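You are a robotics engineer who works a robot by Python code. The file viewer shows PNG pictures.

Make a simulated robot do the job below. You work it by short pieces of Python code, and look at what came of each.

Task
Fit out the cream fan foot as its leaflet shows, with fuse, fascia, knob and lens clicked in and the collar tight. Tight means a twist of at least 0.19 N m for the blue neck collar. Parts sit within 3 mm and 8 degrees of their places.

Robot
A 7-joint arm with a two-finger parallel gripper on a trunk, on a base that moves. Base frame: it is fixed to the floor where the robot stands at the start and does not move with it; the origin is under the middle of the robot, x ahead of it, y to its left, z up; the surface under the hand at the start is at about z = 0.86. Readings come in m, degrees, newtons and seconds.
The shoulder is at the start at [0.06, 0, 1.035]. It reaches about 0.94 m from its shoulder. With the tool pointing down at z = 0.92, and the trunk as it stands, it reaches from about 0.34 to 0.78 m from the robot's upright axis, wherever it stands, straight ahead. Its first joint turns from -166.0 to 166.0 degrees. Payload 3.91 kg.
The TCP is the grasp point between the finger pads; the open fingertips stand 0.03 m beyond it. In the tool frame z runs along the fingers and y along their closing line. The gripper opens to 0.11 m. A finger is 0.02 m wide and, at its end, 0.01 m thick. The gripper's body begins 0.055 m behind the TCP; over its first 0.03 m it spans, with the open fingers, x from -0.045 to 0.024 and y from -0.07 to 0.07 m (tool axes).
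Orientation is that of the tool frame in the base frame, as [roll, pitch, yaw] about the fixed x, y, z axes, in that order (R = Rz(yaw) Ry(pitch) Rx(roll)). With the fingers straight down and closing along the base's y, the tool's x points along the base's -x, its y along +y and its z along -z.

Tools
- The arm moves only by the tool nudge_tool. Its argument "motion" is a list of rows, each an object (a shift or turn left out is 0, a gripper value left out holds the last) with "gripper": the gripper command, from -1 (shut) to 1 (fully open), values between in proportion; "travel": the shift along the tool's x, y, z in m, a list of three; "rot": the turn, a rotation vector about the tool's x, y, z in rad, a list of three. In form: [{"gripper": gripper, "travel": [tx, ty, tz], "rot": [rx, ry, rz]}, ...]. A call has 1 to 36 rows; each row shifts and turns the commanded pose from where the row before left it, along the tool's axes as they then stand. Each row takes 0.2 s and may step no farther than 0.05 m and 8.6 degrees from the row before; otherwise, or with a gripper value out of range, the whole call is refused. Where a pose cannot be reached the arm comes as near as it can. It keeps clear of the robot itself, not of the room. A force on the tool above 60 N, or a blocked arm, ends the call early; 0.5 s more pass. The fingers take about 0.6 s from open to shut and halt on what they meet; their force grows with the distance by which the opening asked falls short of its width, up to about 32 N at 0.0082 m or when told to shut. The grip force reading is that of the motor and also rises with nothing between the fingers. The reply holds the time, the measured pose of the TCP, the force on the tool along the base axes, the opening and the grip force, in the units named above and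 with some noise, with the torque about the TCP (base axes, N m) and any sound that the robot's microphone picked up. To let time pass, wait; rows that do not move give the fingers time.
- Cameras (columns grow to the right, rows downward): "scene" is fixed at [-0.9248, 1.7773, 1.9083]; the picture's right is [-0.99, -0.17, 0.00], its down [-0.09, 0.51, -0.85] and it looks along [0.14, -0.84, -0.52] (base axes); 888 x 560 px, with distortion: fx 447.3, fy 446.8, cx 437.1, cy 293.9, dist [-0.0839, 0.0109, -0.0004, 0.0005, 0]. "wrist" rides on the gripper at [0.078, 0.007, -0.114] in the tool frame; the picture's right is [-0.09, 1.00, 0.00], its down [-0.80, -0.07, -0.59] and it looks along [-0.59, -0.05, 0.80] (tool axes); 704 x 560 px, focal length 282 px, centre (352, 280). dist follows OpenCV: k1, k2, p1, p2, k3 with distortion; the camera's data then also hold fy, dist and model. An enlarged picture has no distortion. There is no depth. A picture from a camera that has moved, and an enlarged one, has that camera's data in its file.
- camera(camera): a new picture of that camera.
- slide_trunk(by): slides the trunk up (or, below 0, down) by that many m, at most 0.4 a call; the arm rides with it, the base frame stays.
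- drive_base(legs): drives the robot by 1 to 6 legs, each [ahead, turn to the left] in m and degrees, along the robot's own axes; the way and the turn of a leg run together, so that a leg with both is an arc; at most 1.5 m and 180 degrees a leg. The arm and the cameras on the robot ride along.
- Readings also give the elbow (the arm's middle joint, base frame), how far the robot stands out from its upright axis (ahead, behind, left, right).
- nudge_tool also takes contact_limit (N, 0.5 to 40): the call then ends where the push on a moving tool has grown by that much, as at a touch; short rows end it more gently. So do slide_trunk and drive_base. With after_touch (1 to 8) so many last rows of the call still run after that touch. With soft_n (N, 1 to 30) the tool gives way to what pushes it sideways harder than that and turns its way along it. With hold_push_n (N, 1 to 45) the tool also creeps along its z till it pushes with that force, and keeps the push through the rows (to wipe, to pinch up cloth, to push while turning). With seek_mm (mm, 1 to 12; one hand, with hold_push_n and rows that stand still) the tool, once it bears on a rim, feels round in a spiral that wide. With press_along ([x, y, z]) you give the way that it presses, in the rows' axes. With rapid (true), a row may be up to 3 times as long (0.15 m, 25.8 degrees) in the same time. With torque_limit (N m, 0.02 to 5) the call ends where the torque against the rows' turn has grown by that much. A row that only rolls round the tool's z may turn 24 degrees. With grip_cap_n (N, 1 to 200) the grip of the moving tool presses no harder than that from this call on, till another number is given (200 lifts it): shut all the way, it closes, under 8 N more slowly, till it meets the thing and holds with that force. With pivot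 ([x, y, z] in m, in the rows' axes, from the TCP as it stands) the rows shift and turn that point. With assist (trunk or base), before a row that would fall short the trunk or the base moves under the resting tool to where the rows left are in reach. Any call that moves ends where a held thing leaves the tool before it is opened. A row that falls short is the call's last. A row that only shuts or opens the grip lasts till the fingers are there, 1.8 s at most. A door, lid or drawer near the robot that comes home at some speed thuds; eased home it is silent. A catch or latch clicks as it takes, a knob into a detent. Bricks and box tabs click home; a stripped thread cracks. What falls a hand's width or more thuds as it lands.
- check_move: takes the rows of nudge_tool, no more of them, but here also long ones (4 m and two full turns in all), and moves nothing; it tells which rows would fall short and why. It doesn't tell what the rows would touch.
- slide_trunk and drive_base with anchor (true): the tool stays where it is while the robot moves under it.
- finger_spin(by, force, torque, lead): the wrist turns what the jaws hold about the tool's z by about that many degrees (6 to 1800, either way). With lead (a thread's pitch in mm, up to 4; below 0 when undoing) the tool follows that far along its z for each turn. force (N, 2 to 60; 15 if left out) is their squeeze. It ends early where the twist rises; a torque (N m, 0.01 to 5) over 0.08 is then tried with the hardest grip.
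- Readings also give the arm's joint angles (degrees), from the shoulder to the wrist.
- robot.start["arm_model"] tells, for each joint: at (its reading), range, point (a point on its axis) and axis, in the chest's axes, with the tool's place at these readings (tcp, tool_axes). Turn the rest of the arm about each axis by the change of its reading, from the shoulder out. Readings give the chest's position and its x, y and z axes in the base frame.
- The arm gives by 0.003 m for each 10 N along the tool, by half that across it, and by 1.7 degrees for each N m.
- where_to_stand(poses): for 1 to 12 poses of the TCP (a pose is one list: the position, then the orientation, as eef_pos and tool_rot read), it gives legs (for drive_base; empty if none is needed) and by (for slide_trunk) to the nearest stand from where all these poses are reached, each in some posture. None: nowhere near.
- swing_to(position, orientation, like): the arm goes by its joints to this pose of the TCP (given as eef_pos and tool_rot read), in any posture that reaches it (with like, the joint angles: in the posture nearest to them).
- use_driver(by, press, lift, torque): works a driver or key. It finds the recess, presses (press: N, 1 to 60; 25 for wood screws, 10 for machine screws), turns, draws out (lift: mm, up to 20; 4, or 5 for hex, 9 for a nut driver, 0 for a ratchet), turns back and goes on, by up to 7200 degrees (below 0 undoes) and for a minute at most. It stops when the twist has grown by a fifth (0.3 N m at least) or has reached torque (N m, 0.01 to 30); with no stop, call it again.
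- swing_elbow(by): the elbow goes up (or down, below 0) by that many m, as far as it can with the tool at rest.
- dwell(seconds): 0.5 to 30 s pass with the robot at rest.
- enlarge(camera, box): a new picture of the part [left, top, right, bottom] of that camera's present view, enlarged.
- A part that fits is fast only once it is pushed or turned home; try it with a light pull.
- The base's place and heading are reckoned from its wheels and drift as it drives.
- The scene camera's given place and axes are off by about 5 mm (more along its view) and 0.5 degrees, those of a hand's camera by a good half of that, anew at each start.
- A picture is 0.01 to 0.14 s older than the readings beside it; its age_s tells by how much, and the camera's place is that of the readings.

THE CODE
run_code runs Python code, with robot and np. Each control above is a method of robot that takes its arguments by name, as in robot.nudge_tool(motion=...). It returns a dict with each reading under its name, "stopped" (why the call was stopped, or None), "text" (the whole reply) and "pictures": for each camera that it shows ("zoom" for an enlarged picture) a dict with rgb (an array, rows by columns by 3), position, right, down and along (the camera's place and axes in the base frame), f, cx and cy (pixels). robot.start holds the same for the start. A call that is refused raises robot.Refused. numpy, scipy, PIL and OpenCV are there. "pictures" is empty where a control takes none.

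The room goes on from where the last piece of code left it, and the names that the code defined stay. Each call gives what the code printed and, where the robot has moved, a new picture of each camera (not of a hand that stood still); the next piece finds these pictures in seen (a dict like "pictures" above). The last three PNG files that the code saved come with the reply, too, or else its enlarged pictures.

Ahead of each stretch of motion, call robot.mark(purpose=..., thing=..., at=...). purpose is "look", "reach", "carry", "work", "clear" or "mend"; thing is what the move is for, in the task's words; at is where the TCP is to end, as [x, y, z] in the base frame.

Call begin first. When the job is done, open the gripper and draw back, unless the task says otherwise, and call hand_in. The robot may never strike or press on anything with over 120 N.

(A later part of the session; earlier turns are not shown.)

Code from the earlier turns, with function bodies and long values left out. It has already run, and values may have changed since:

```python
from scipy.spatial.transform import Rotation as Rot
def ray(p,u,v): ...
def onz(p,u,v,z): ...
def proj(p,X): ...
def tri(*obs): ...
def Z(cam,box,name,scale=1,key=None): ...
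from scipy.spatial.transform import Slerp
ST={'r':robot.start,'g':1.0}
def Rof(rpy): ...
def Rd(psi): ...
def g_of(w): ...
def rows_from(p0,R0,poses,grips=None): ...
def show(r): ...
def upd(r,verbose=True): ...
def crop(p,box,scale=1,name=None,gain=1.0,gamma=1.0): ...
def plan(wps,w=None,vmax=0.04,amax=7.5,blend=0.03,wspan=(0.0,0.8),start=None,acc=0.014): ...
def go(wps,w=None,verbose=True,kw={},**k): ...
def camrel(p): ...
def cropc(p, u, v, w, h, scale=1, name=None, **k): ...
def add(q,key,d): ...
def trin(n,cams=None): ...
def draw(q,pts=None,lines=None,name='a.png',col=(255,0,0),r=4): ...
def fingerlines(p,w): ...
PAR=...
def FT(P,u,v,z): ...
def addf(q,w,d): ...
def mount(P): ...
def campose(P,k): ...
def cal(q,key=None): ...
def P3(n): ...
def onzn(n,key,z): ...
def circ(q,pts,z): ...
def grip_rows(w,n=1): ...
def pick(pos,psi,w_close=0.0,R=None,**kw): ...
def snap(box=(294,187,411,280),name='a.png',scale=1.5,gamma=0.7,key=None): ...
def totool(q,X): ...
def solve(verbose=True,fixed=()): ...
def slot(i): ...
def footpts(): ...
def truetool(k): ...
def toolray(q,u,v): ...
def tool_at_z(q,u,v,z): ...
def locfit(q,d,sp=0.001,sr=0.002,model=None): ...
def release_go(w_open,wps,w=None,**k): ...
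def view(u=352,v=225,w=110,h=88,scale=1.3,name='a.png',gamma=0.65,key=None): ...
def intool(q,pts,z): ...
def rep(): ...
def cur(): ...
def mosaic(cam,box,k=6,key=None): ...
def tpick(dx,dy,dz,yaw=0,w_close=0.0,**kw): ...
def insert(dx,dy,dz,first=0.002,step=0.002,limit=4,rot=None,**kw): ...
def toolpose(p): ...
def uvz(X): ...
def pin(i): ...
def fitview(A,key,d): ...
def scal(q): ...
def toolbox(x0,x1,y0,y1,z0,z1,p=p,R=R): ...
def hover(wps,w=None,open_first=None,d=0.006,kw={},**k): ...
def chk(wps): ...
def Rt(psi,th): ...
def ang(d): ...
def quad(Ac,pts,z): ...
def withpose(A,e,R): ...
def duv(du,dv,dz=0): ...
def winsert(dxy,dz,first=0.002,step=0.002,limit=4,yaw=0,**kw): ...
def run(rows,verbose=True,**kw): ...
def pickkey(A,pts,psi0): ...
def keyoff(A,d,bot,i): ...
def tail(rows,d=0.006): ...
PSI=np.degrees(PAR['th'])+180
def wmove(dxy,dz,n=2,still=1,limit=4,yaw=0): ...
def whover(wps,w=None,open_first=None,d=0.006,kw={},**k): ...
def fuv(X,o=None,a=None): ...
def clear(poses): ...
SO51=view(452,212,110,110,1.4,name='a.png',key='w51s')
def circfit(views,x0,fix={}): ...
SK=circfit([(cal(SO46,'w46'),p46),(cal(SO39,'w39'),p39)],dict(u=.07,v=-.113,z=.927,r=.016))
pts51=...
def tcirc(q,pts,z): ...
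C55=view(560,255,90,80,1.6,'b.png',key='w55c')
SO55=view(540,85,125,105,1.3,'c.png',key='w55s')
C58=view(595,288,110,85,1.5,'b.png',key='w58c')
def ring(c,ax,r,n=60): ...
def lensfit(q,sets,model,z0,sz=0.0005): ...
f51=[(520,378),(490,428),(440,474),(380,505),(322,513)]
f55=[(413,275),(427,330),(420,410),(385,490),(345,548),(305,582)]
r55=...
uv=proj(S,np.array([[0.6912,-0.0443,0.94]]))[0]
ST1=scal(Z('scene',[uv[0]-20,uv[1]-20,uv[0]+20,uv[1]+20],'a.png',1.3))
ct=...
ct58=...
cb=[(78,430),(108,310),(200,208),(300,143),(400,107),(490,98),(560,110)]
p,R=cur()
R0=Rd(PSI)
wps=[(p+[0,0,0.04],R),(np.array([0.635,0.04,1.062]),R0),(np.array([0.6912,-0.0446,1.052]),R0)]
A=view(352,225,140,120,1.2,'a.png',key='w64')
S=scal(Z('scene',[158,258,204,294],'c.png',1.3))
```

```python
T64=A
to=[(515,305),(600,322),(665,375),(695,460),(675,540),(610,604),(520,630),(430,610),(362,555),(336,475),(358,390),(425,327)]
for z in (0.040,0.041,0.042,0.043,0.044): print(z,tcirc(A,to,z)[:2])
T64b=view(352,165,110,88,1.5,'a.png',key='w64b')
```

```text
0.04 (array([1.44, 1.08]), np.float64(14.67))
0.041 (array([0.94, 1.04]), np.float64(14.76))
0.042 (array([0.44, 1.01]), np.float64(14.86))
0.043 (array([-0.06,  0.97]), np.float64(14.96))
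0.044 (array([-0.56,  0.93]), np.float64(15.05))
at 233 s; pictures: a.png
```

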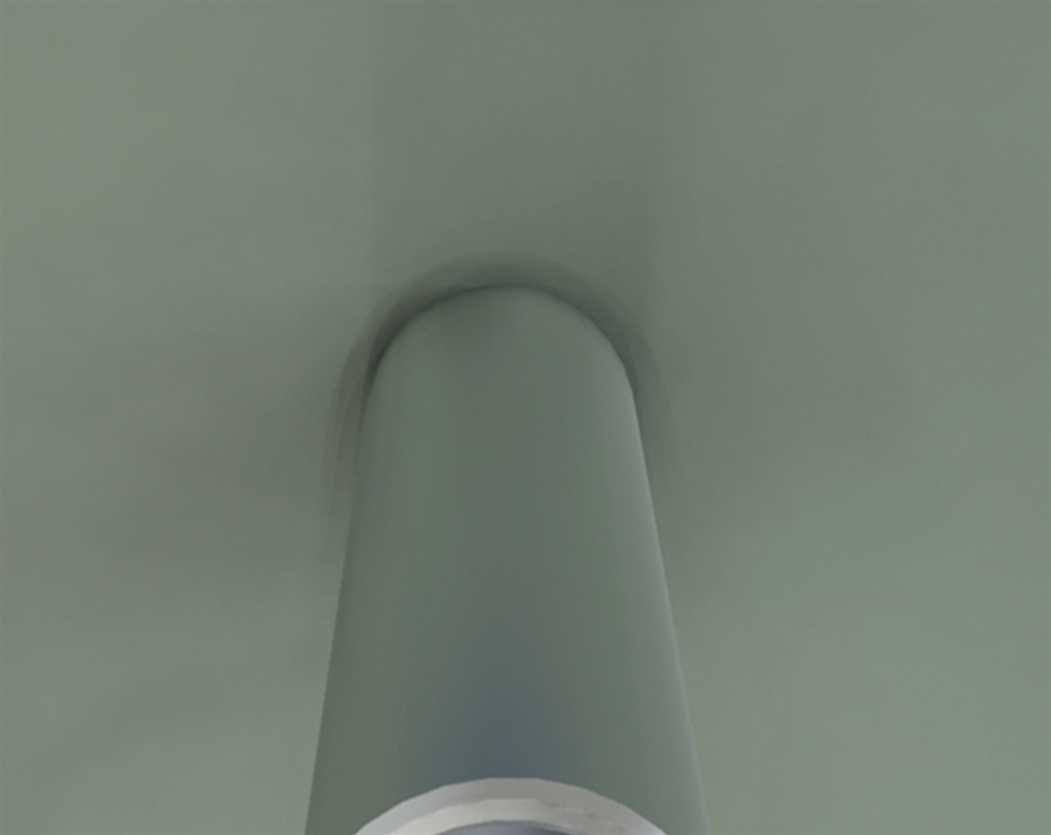

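```python
tb2=[(375,375),(400,332),(445,298),(500,285),(555,295),(598,324),(626,368)]
print(tcirc(T64b,tb2,0.180)[:2])
p,R=cur()
robot.mark(purpose='reach',thing='tube',at=[float(p[0]),float(p[1]),0.991])
r=tpick(0.0002,0.001,0.061,0,0.0)
T65=view(352,200,110,88,1.5,'a.png',key='w65')
T65t=view(355,295,110,88,1.5,'b.png',key='w65t')
```

```text
(array([-0.61,  0.88]), np.float64(15.03))
clock: 235.8 | eef_pos: [0.6901, -0.0442, 0.9914] | tool_rot: [179.8, -0.1, -73.9] | ft_force: [0.6, 1.0, 0.6] | mean force: [0.0, -0.04, 0.07] | torque: [-0.03, 0.04, 0.0] | gripper_width: 0.0296 | finger_force: 31.8 | joint angles: [15.7, 45.5, 21.9, 66.4, -16.5, 71.2, -100.5] | joints allow a turn about the tool's z of: [300.0, -80.0]
  est-DR mm [-0.1  1.2  0.7] deg [-0.05  0.18  0.1 ] DR [ 0.6903 -0.0451  0.991 ]
  at [ 0.6903 -0.0451  0.991 ] [-180.        0.      -74.0728]
at 236 s; pictures: scene, wrist, a.png, b.png
```

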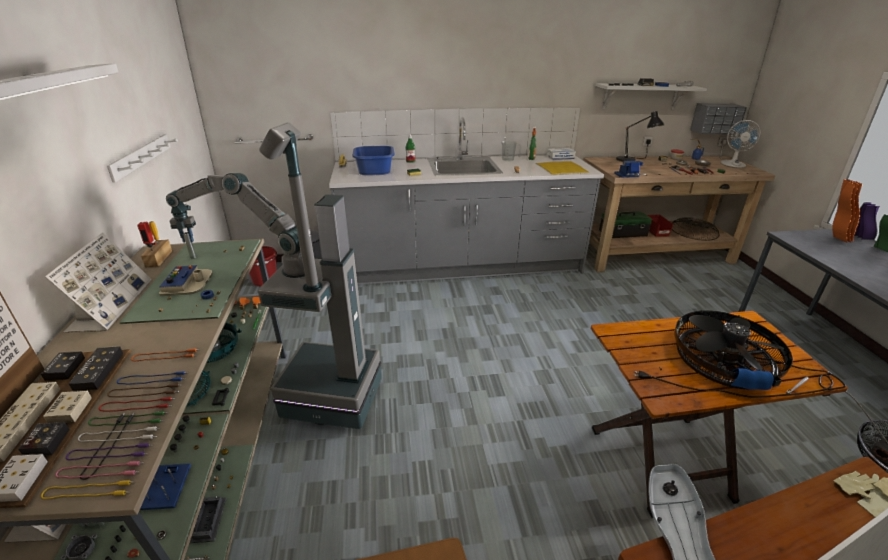

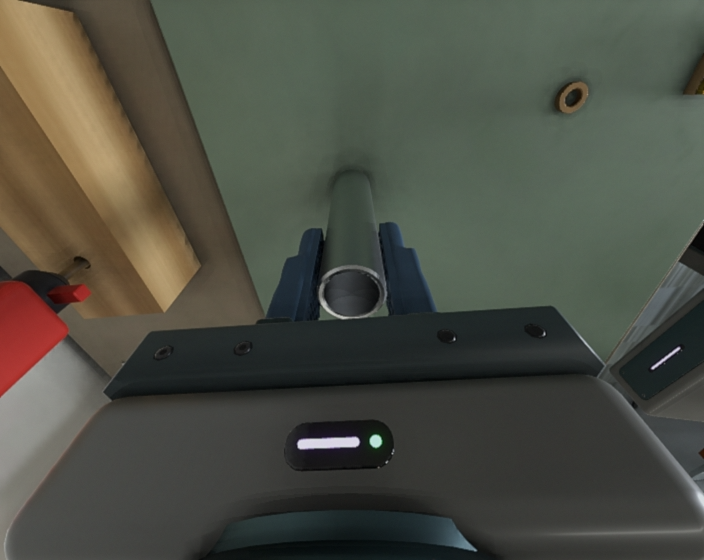

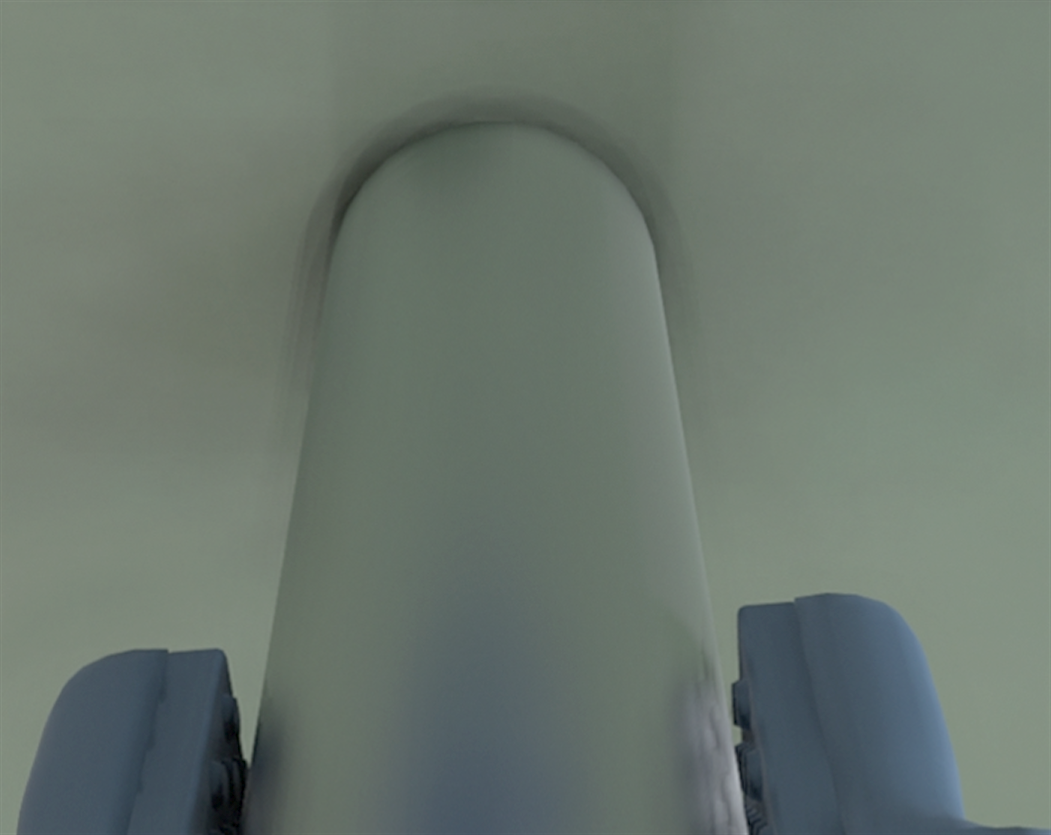

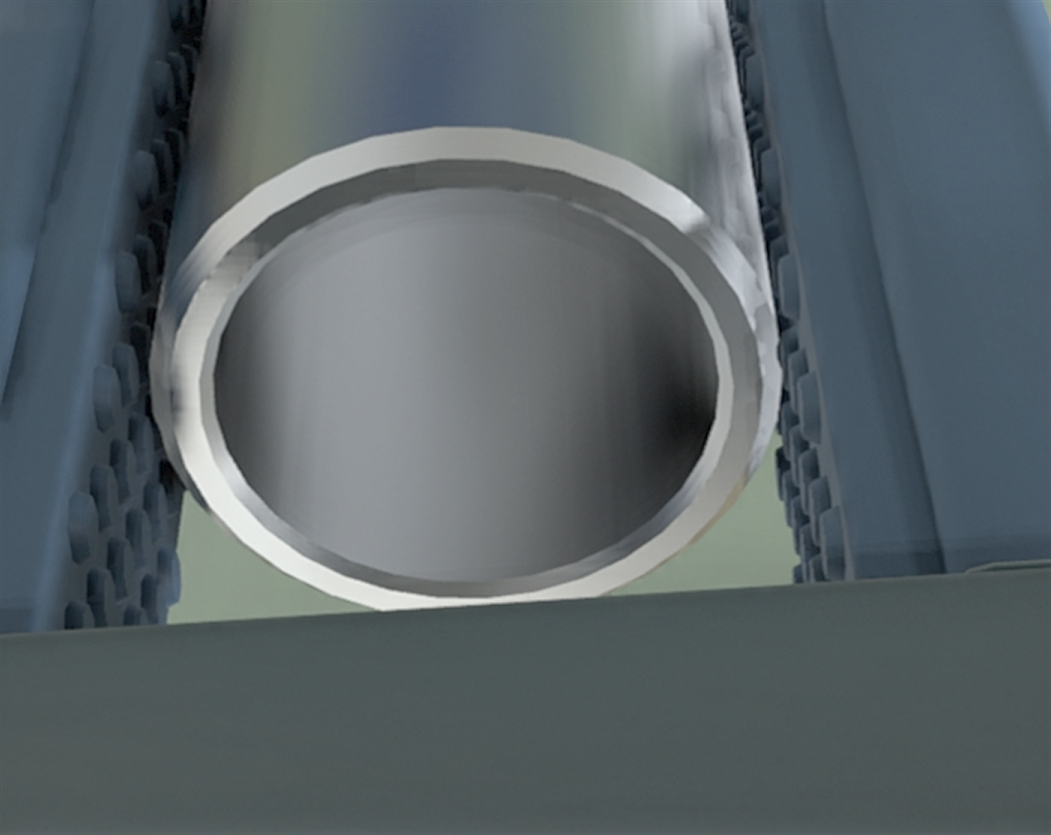

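```python
p,R=cur()
tgt=FT(PAR,0.0692,-0.1158,1.061)
robot.mark(purpose='carry',thing='tube',at=[float(x) for x in tgt])
r=whover([(p+[-0.002,0.002,0.06],R),(np.array([0.62,0.035,1.082]),R),(tgt+[0.03,-0.035,0.018],R),(tgt,R)],d=0.005,blend=0.03)
A=view(352,185,110,88,1.5,'a.png',key='w66')
S=scal(Z('scene',[180,260,204,280],None,1.0)); SZ=crop(S,[370,120,640,400],3.5,'c.png',gamma=0.8)
```

```text
clock: 239.1 | eef_pos: [0.4878, 0.1876, 1.0598] | tool_rot: [179.7, -0.1, -73.9] | ft_force: [0.1, 0.4, -0.9] | torque: [0.0, -0.02, -0.01] | gripper_width: 0.0296 | finger_force: 32.1 | joint angles: [1.1, 17.3, 30.1, 101.4, -9.6, 64.1, -73.9] | joints allow a turn about the tool's z of: [260.0, -150.0]
  est-DR mm [-0.3  1.6  0.1] deg [-0.04  0.19  0.1 ] DR [0.4879 0.1857 1.061 ]
at 239 s; pictures: scene, wrist, a.png, c.png
```

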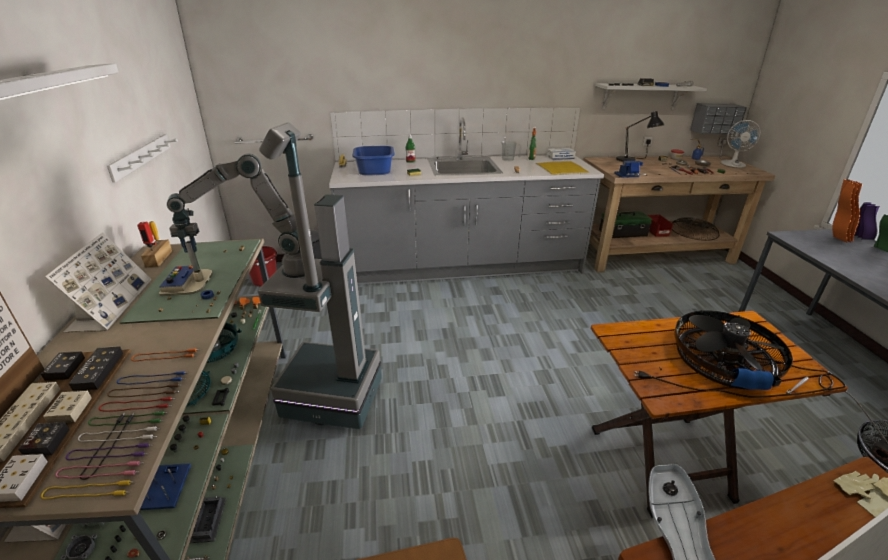

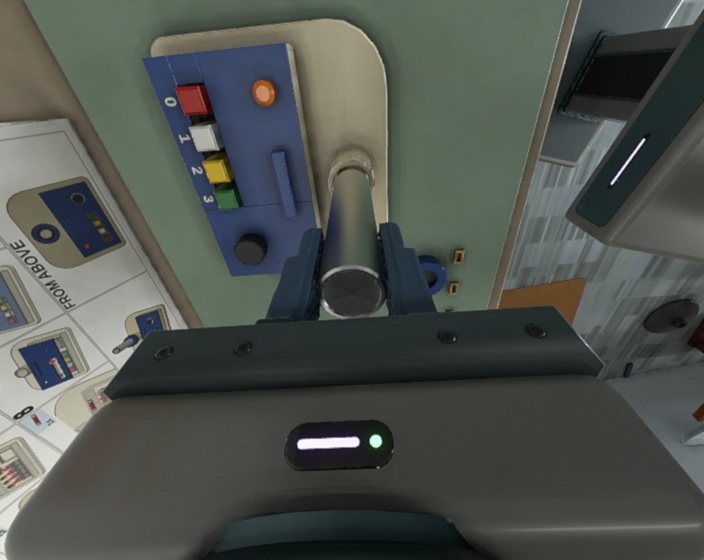

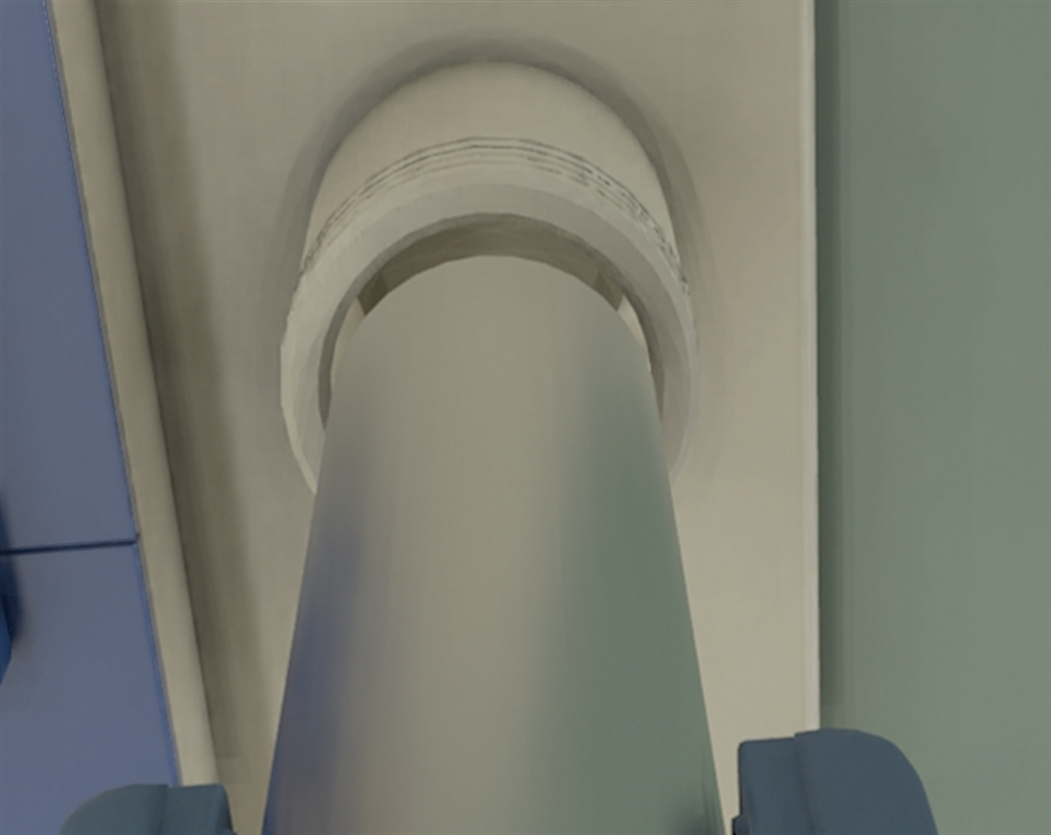

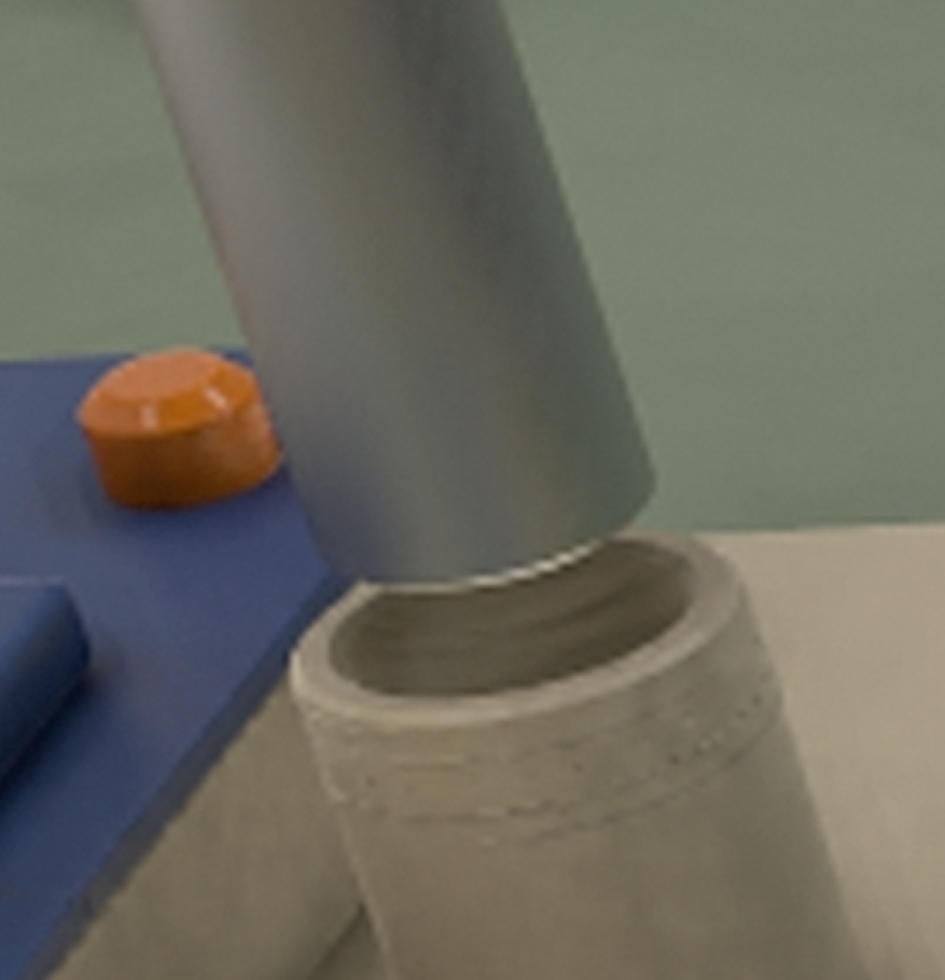

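```python
T66=A
tb3=[(343,358),(366,312),(400,283),(445,262),(492,255),(540,262),(585,284),(620,315),(643,355)]
for z in (0.118,0.119,0.120): print('tube',z,tcirc(A,tb3,z)[:2])
si=[(321,410),(320,372),(335,315),(375,256),(430,222),(490,213),(550,224),(605,258),(645,315),(663,375),(662,410)]
for z in (0.127,0.129,0.131): print('rim',z,tcirc(A,si,z)[:2])
sb=[(322,178),(350,130),(400,87),(450,65),(495,61),(545,69),(595,97),(640,145)]
for z in (0.176,0.178,0.180): print('base',z,tcirc(A,sb,z)[:2])
tbs=[(335,572),(400,584),(470,581),(540,565),(600,540),(650,500)]
ris=[(330,650),(350,683),(420,698),(510,690),(600,660),(670,618),(700,575),(680,545)]
for z in (0.930,0.932): c,r_,_=circ(SZ,ris,z); print('scene rim',uvz(np.r_[c,z]),r_)
for z in (0.940,0.942,0.944): c,r_,_=circ(SZ,tbs,z); print('scene tube',uvz(np.r_[c,z]),r_)
```

```text
tube 0.118 (array([ 1.04, -0.03]), np.float64(14.65))
tube 0.119 (array([ 0.71, -0.05]), np.float64(14.71))
tube 0.12 (array([ 0.38, -0.08]), np.float64(14.78))
rim 0.127 (array([ 0.9 , -0.23]), np.float64(15.99))
rim 0.129 (array([ 0.26, -0.28]), np.float64(16.12))
rim 0.131 (array([-0.37, -0.34]), np.float64(16.26))
base 0.176 (array([ 0.02, -0.43]), np.float64(19.62))
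base 0.178 (array([-0.52, -0.48]), np.float64(19.75))
base 0.18 (array([-1.06, -0.53]), np.float64(19.89))
scene rim [  68.9 -114.5  930. ] 0.016560015866968546
scene rim [  72.8 -116.4  932. ] 0.016526093161017733
scene tube [  66.6 -114.1  940. ] 0.015036275680140062
scene tube [  70.5 -116.   942. ] 0.015005155568027303
scene tube [  74.5 -117.9  944. ] 0.014974035455902208
at 239 s; pictures: none, as the robot has not moved
```

```python
p,R=cur()
d=R.apply([-0.0006,-0.00025,0])
robot.mark(purpose='carry',thing='tube',at=[float(p[0]+d[0]),float(p[1]+d[1]),1.003])
r=winsert(d[:2],0.0615,first=0.004,step=0.005,limit=6)
A=view(352,185,110,88,1.5,'a.png',key='w67')
S=scal(Z('scene',[170,240,210,285],'c.png',1.2))
```

```text
clock: 242.6 | eef_pos: [0.4886, 0.1873, 1.0033] | tool_rot: [179.8, -0.2, -73.9] | ft_force: [-0.4, -0.1, 0.7] | torque: [-0.04, -0.04, 0.0] | gripper_width: 0.0296 | finger_force: 31.2 | joint angles: [-0.4, 21.4, 28.9, 106.2, -12.5, 55.7, -71.4] | joints allow a turn about the tool's z of: [310.0, -140.0] | stopped in row 13: the force on the tool changed by as much as was asked; the commanded pose now lies on the row's line, as far along as the tool got
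  DR z from reading
  est-DR mm [0.3 1.5 0. ] deg [-0.24  0.18  0.12] DR [0.488  0.1864 1.0031]
  down mm 57.9
at 243 s; pictures: scene, wrist, a.png, c.png
```

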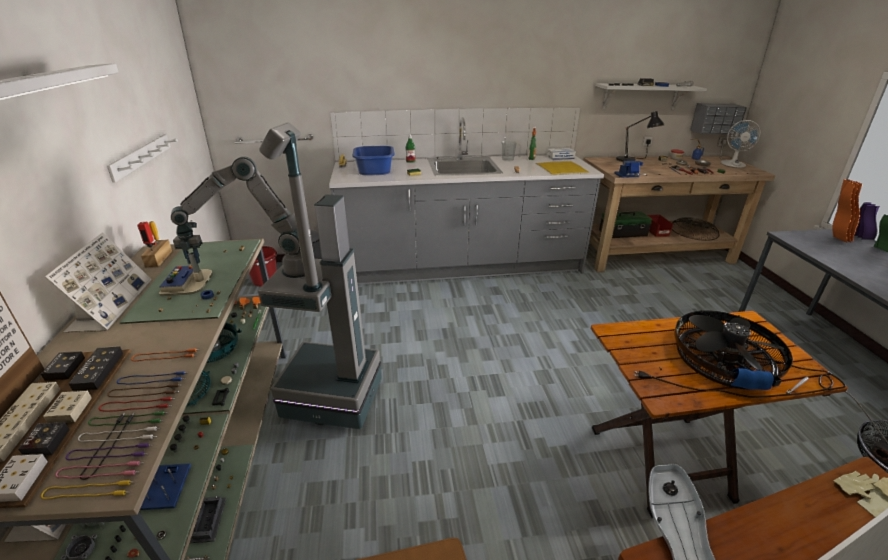

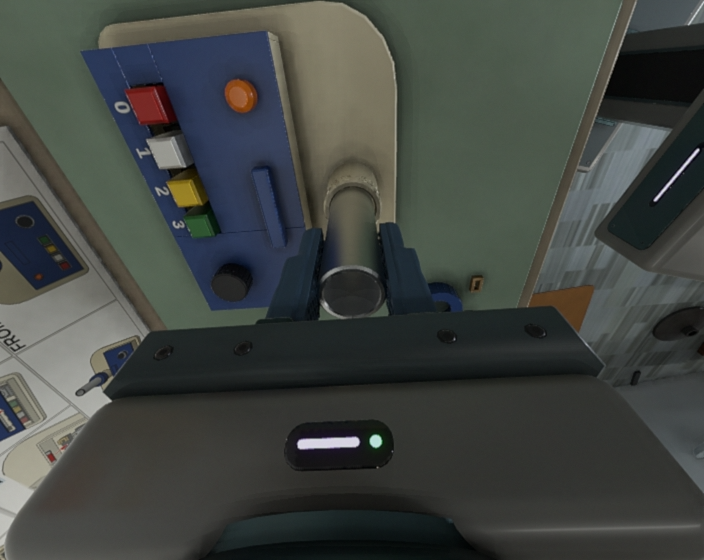

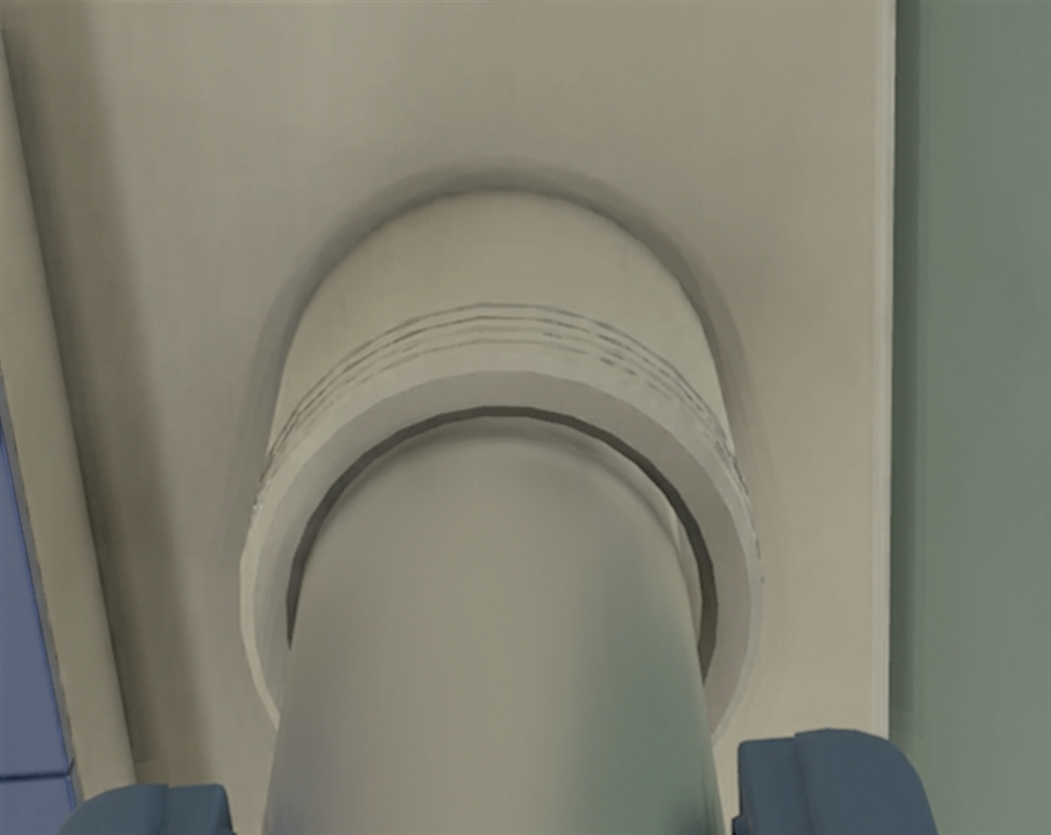

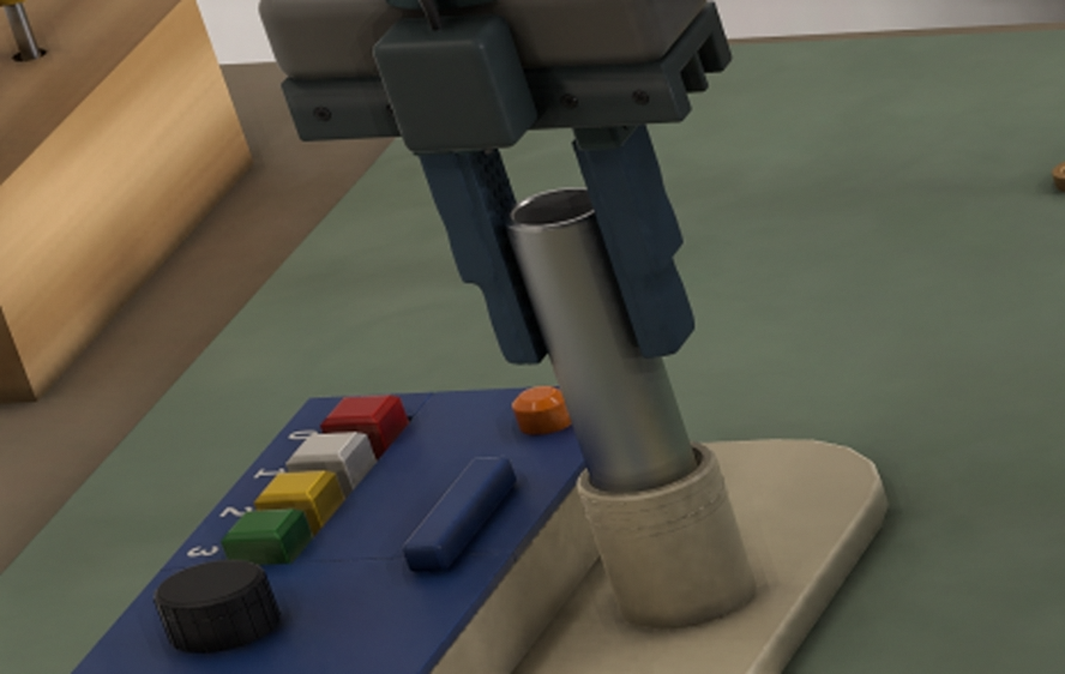

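```python
S=scal(robot.camera(camera='scene')['pictures']['scene'])
uv=proj(S,np.array([[0.3725,0.3005,0.88]]))[0]; print(uv)
S=scal(Z('scene',[uv[0]-12,uv[1]-10,uv[0]+12,uv[1]+10],None,1.0)); SC=crop(S,[230,130,680,430],3,'a.png',gamma=0.8)
m=robot.start['arm_model']; print(m)
```

```text
[207.0077 294.7979]
{'at': [13.26, 5.27, -12.66, 98.18, 1.19, 76.68, -26.14], 'range': [[-164.0, 164.0], [-84.0, 118.0], [-147.0, 147.0], [2.0, 147.0], [-164.0, 164.0], [-115.0, 115.0], [-172.0, 172.0]], 'point': [[0.06, 0.0, -0.1599], [0.06, 0.0, 0.0001], [0.0702, -0.0024, 0.1136], [0.1278, -0.0245, 0.3751], [0.2338, -0.0757, 0.386], [0.4417, -0.1777, 0.3312], [0.4417, -0.1777, 0.2612]], 'axis': [[0.0, 0.0, -1.0], [0.2294, 0.9733, 0.0], [0.0894, -0.0211, 0.9958], [0.4362, 0.8996, -0.0201], [0.8736, -0.4287, -0.2304], [0.4406, 0.8977, 0.0001], [0.0, 0.0001, -1.0]], 'slides': [False, False, False, False, False, False, False], 'tcp': [0.4417, -0.1777, 0.1262], 'tool_axes': [[-1.0, 0.0, 0.0], [0.0, 1.0, 0.0001], [0.0, 0.0001, -1.0]]}
at 243 s; pictures: a.png
```

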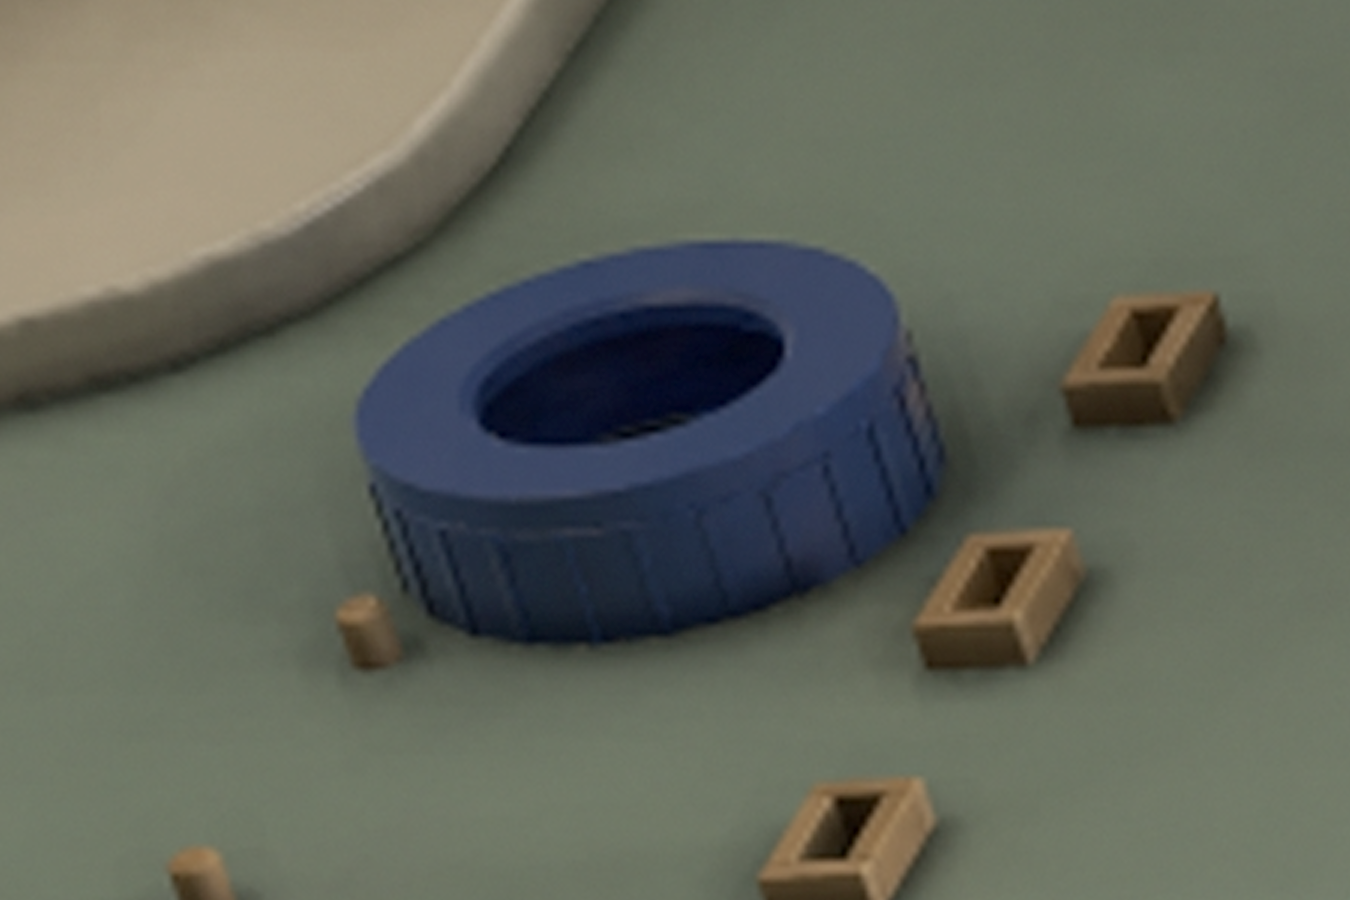

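```python
sct=[(357,425),(385,472),(470,497),(570,498),(680,474),(790,430),(870,375),(900,318),(870,268),(780,242),(680,246),(570,272),(460,320),(385,372)]
scb=[(415,598),(470,632),(560,645),(660,634),(760,606),(850,565),(920,515),(945,465)]
c0,r0,_=circ(SC,scb,0.8712); print('bottom',c0,r0)
for z in (0.885,0.887,0.889): print(z,circ(SC,sct,z)[:2])
def height(q,b,t):
    B=onz(q,*b,0.8712); zs=np.linspace(0.871,0.9,200); e=[np.linalg.norm(proj(q,np.r_[B[:2],z])[0]-t) for z in zs]; return np.round(B,4),round(zs[np.argmin(e)],4)
print('stand1',height(SC,(1075,424),(1062,383)),[np.round(onz(SC,*a,0.876),4) for a in [(1062,383),(1165,378),(1215,294),(1118,298)]])
print('stand2',height(SC,(928,667),(914,622)),[np.round(onz(SC,*a,0.876),4) for a in [(914,622),(1018,618),(1072,530),(972,535)]])
print('peg',height(SC,(376,655),(360,608)))
print('peg1',height(C55,(203,155),(238,186)),'peg2',height(C55,(67,578),(96,608)))
for z in (0.885,0.887,0.889): print(z,circ(C55,ct,z)[:2],circ(C58,ct58,z)[:2])
SOC=np.array([0.4883,0.1868,0.931])
def cpose(c,psi,th=35,zc=0.022):
    R=Rt(psi,-th); return np.array(c)-R.apply([0,0,zc]),R
p,R=cur()
wps=[(p+[0,0,0.07],R),cpose(SOC+[0,0,0.12],320),cpose(SOC,320)]+[cpose(SOC,a) for a in range(300,0,-20)]
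chk(wps)
```

```text
bottom [0.3722 0.2999] 0.026991791453780764
0.885 (array([0.3771, 0.2938]), np.float64(0.026656535777978902))
0.887 (array([0.3745, 0.2967]), np.float64(0.026604336541206582))
0.889 (array([0.372 , 0.2996]), np.float64(0.026552137304435328))
stand1 (array([0.3398, 0.2761, 0.8712]), np.float64(0.8765)) [array([0.3404, 0.2754, 0.876 ]), array([0.3299, 0.2726, 0.876 ]), array([0.3349, 0.2553, 0.876 ]), array([0.345 , 0.2579, 0.876 ])]
stand2 (array([0.3259, 0.3243, 0.8712]), np.float64(0.8768)) [array([0.3269, 0.3231, 0.876 ]), array([0.3164, 0.3205, 0.876 ]), array([0.3213, 0.3031, 0.876 ]), array([0.3313, 0.3059, 0.876 ])]
peg (array([0.3857, 0.332 , 0.8712]), np.float64(0.8771))
peg1 (array([0.3993, 0.2825, 0.8712]), np.float64(0.8777)) peg2 (array([0.3849, 0.3315, 0.8712]), np.float64(0.8771))
0.885 (array([0.367 , 0.3009]), np.float64(0.027739171261632337)) (array([0.3644, 0.3017]), np.float64(0.028066139412696922))
0.887 (array([0.369, 0.3  ]), np.float64(0.027493474439121084)) (array([0.367 , 0.3005]), np.float64(0.027750079284180613))
0.889 (array([0.371 , 0.2991]), np.float64(0.027247777616611204)) (array([0.3695, 0.2993]), np.float64(0.02743401915565347))
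every row is in reach
at 243 s; pictures: scene, wrist
```

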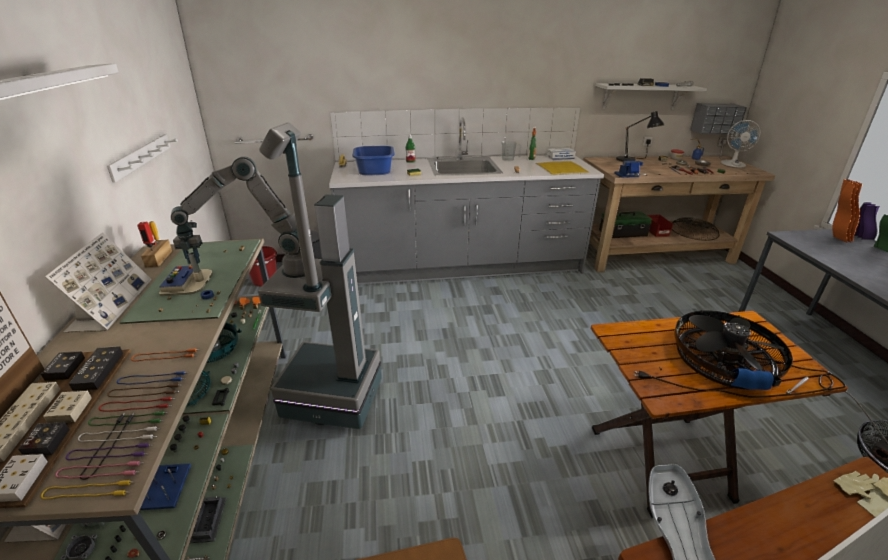

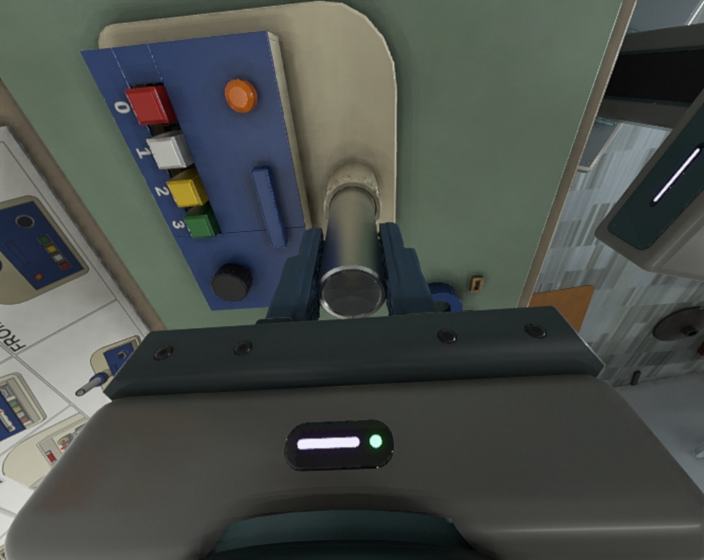

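```python
AM=robot.start['arm_model']; CH=np.array([0.0009,-0.0002,1.0327])
def fk(q):
    Rr=Rot.identity(); t=np.zeros(3); pts=[];axs=[]
    for i in range(7):
        a=np.array(AM['axis'][i]);a=a/np.linalg.norm(a); pt=np.array(AM['point'][i])
        pts.append(Rr.apply(pt)+t+CH); axs.append(Rr.apply(a))
        Ri=Rot.from_rotvec(a*np.radians(q[i]-AM['at'][i])); t=t+Rr.apply(pt-Ri.apply(pt)); Rr=Rr*Ri
    return Rr.apply(AM['tcp'])+t+CH, Rr*Rot.from_matrix(np.array(AM['tool_axes']).T), np.array(pts), np.array(axs)
def ik(q,p,R):
    q=np.array(q,float)
    for _ in range(30):
        e,Q,pts,axs=fk(q); err=np.r_[p-e,(R*Q.inv()).as_rotvec()]
        if np.abs(err).max()<1e-5: break
        J=np.r_[np.cross(axs,e-pts).T,axs.T]; q+=np.degrees(J.T@np.linalg.solve(J@J.T+1e-5*np.eye(6),err))
    return q
q0=np.array(ST['r']['joint angles'] if 'joint angles' in ST['r'] else [-0.4,21.4,28.9,106.2,-12.5,55.7,-71.4])
print(fk(q0)[0])
COL=np.array([0.372,0.2997,0.8712+0.014])
def sim(q,wps):
    p0,R0=fk(q)[:2]
    for p1,R1 in wps:
        sl=Slerp([0,1],Rot.concatenate([R0,R1]))
        for s in np.linspace(0.1,1,10): q=ik(q,p0+(p1-p0)*s,sl(s))
        p0,R0=p1,R1; print(np.round(q),'elbow',np.round(fk(q)[2][3],2),'wrist',np.round(fk(q)[2][5],2))
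    return q
q=sim(q0,[(p+[0,0,0.07],R),cpose(COL,288),cpose(SOC+[0,0,0.12],320),cpose(SOC,320)])
print(); q1=sim(q,[cpose(SOC,a) for a in range(290,-11,-30)])
print(); q1=sim(q,[cpose(SOC,a) for a in range(335,400,15)])
```

```text
[0.4889 0.1878 1.0016]
[  1.  16.  30. 100.  -9.  66. -74.] elbow [0.2  0.02 1.39] wrist [0.49 0.19 1.28]
[-39.  38.  24. 105. -41.  73. -22.] elbow [0.25 0.18 1.31] wrist [0.33 0.42 1.07]
[-17.  12.  26. 112. -47.  61. -73.] elbow [0.17 0.05 1.4 ] wrist [0.39 0.27 1.24]
[-21.  24.  22. 120. -61.  52. -53.] elbow [0.23 0.08 1.37] wrist [0.39 0.27 1.12]

[-23.  31.  20. 106. -47.  68. -41.] elbow [0.27 0.1  1.34] wrist [0.44 0.31 1.12]
[-23.  38.  17.  93. -33.  81. -27.] elbow [0.3  0.11 1.31] wrist [0.51 0.32 1.12]
[-21.  42.  13.  84. -18.  89. -11.] elbow [0.32 0.11 1.29] wrist [0.57 0.29 1.12]
[-17.  43.   9.  82.  -3.  90.   7.] elbow [0.33 0.09 1.28] wrist [0.61 0.23 1.12]
[-12.  41.   6.  86.  12.  85.  24.] elbow [0.33 0.06 1.3 ] wrist [0.62 0.16 1.12]
[-9. 35.  3. 96. 26. 73. 38.] elbow [0.31 0.04 1.32] wrist [0.59 0.1  1.12]
[ -7.  28.   0. 109.  41.  58.  51.] elbow [0.27 0.03 1.35] wrist [0.53 0.06 1.12]
[ -9.  21.  -0. 123.  58.  40.  62.] elbow [0.23 0.02 1.37] wrist [0.47 0.06 1.12]
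[-12.  15.   2. 132.  81.  19.  69.] elbow [0.19 0.03 1.39] wrist [0.4  0.09 1.12]
[-47.  14. -24. 136. 142.   4.  44.] elbow [0.16 0.08 1.39] wrist [0.37 0.14 1.12]
[-84.  26. -57. 131. 165.  -9.  59.] elbow [0.11 0.18 1.37] wrist [0.36 0.21 1.12]

[-18.  20.  23. 126. -70.  42. -59.] elbow [0.21 0.06 1.38] wrist [0.37 0.24 1.12]
[-15.  17.  22. 131. -79.  31. -65.] elbow [0.2  0.05 1.39] wrist [0.36 0.21 1.12]
[-11.  15.  21. 134. -92.  19. -69.] elbow [0.19 0.04 1.39] wrist [0.36 0.18 1.12]
[  -4.   14.   22.  136. -113.    9.  -64.] elbow [0.18 0.02 1.39] wrist [0.37 0.14 1.12]
[  18.   17.   41.  135. -136.    3.  -61.] elbow [ 0.2  -0.02  1.39] wrist [0.38 0.11 1.12]
at 243 s; pictures: none, as the robot has not moved
```

```python
p,R=cur()
hp,hR=cpose(COL+[0,0,0.024],288)
wps=[(p+[0,0,0.078],R),(np.array([0.425,0.255,1.06]),Rt(287,-17)),(hp,hR)]
chk(wps)
robot.mark(purpose='reach',thing='collar',at=[float(x) for x in hp])
r=whover(wps,w=0.068,open_first=0.042,wspan=(0.35,0.85),blend=0.02)
A=view(352,235,170,150,0.95,'a.png',key='w68')
S=scal(Z('scene',[185,265,225,305],'c.png',1.3))
```

```text
every row is in reach
clock: 246.1 | eef_pos: [0.3664, 0.3113, 0.9263] | tool_rot: [179.7, -35.0, -71.8] | ft_force: [0.2, -0.5, 0.1] | torque: [0.0, 0.03, 0.03] | gripper_width: 0.0686 | finger_force: 0.1 | joint angles: [-37.2, 36.1, 26.6, 104.6, -40.6, 75.8, -23.1] | joints allow a turn about the tool's z of: [290.0, -170.0]
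  est-DR mm [-0.9 -0.2  0.5] deg [0.02 0.07 0.01] DR [0.3681 0.3117 0.9272]
at 246 s; pictures: scene, wrist, a.png, c.png
```

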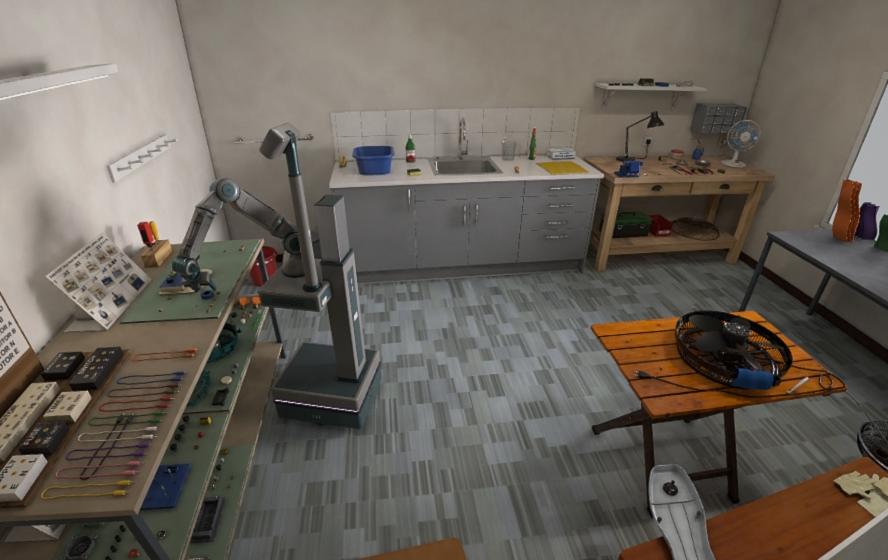

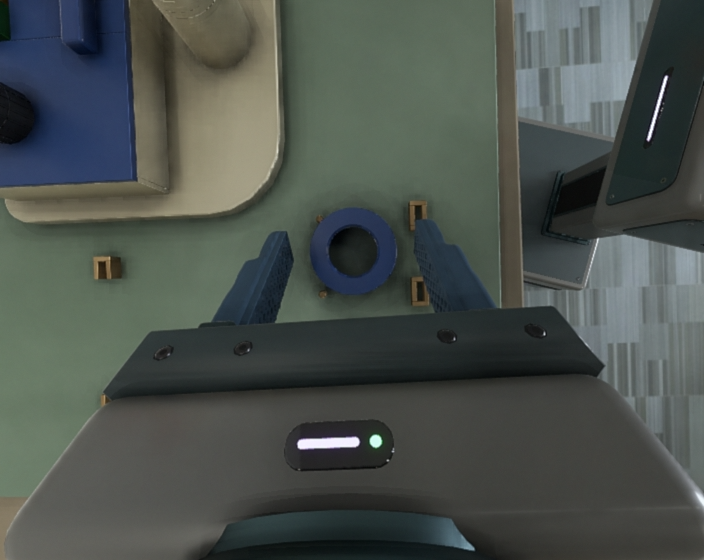

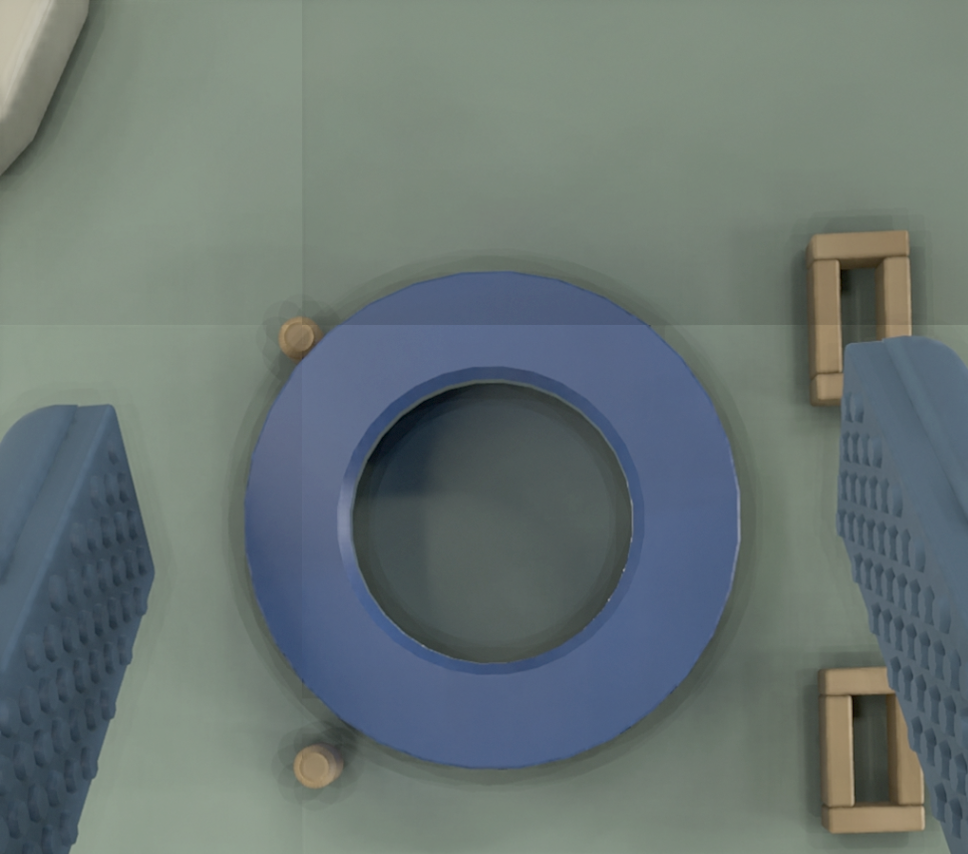

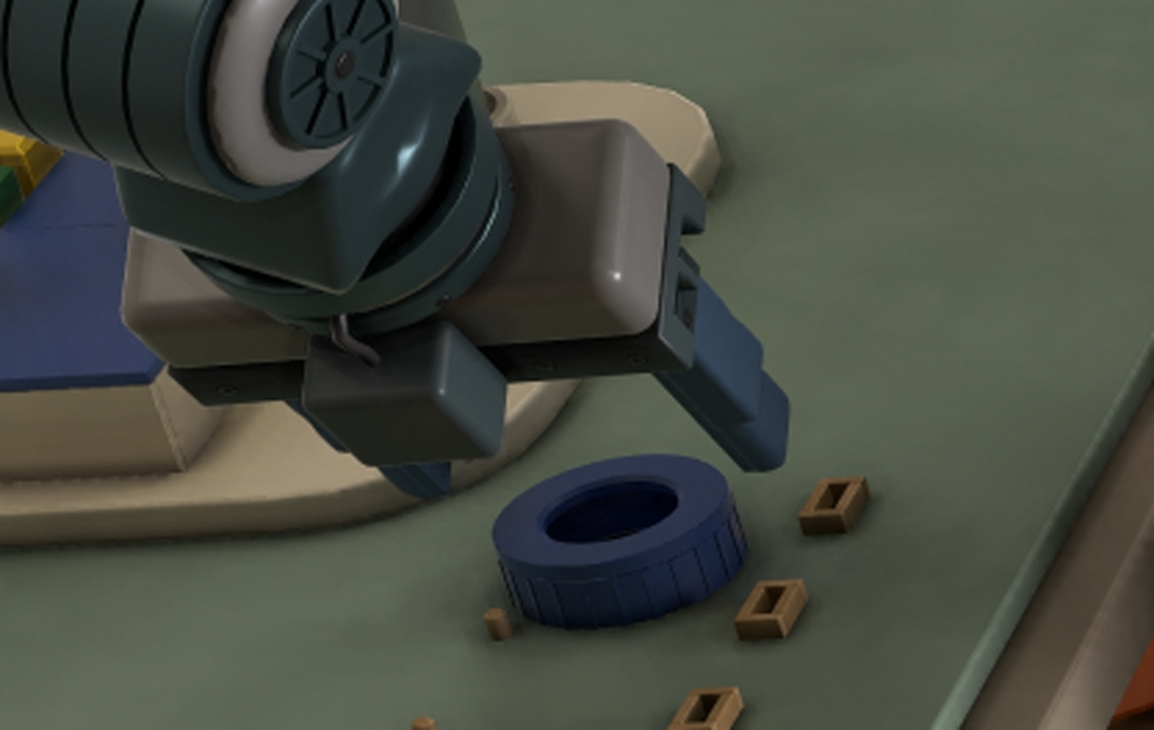

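```python
TV=Rot.from_rotvec([0,np.radians(35),0])   # tool -> level frame
OV=np.array([0,0,0.022])
print(np.round((Rd(288).inv()*Rt(288,-35)).as_rotvec(),3))
def vpt(q,u,v,z):
    t,d=toolray(q,u,v); t=TV.apply(t-OV); d=TV.apply(d); return t+d*(z-t[2])/d[2]
def vcirc(q,pts,z):
    X=np.array([vpt(q,u,v,z)[:2] for u,v in pts]); s=np.linalg.lstsq(np.c_[2*X,np.ones(len(X))],(X**2).sum(1),rcond=None)[0]
    r=np.sqrt(s[2]+s[0]**2+s[1]**2); return np.round(s[:2]*1000,2),round(r*1000,2),np.round((np.linalg.norm(X-s[:2],axis=1)-r)*1000,2)
C68=A
co=[(492,272),(615,305),(705,395),(739,520),(706,645),(615,735),(492,768),(368,735),(278,645),(245,520),(278,397),(368,306)]
ci=[(493,382),(592,422),(633,521),(592,621),(493,662),(394,621),(353,521),(394,422)]
for z in (0.019,0.020,0.021): print(z,vcirc(A,co,z),vcirc(A,ci,z+0.001)[:2])
print(TV.apply(toolray(A,0,0)[0]-OV))
```

```text
[-0.     0.611  0.   ]
0.019 (array([-0.06, -0.32]), np.float64(26.41), array([ 0.03, -0.02, -0.07, -0.01,  0.08,  0.01, -0.02, -0.02, -0.  , -0.01,  0.01,  0.03])) (array([-0.08, -0.12]), np.float64(15.04))
0.02 (array([ 0.02, -0.36]), np.float64(26.57), array([ 0.04, -0.02, -0.07, -0.01,  0.08,  0.01, -0.02, -0.02, -0.  , -0.01,  0.01,  0.03])) (array([-0.  , -0.16]), np.float64(15.13))
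0.021 (array([ 0.1, -0.4]), np.float64(26.72), array([ 0.04, -0.02, -0.07, -0.01,  0.08,  0.01, -0.02, -0.02, -0.  , -0.01,  0.01,  0.03])) (array([ 0.07, -0.2 ]), np.float64(15.22))
[-0.0134  0.0065 -0.1531]
at 246 s; pictures: none, as the robot has not moved
```

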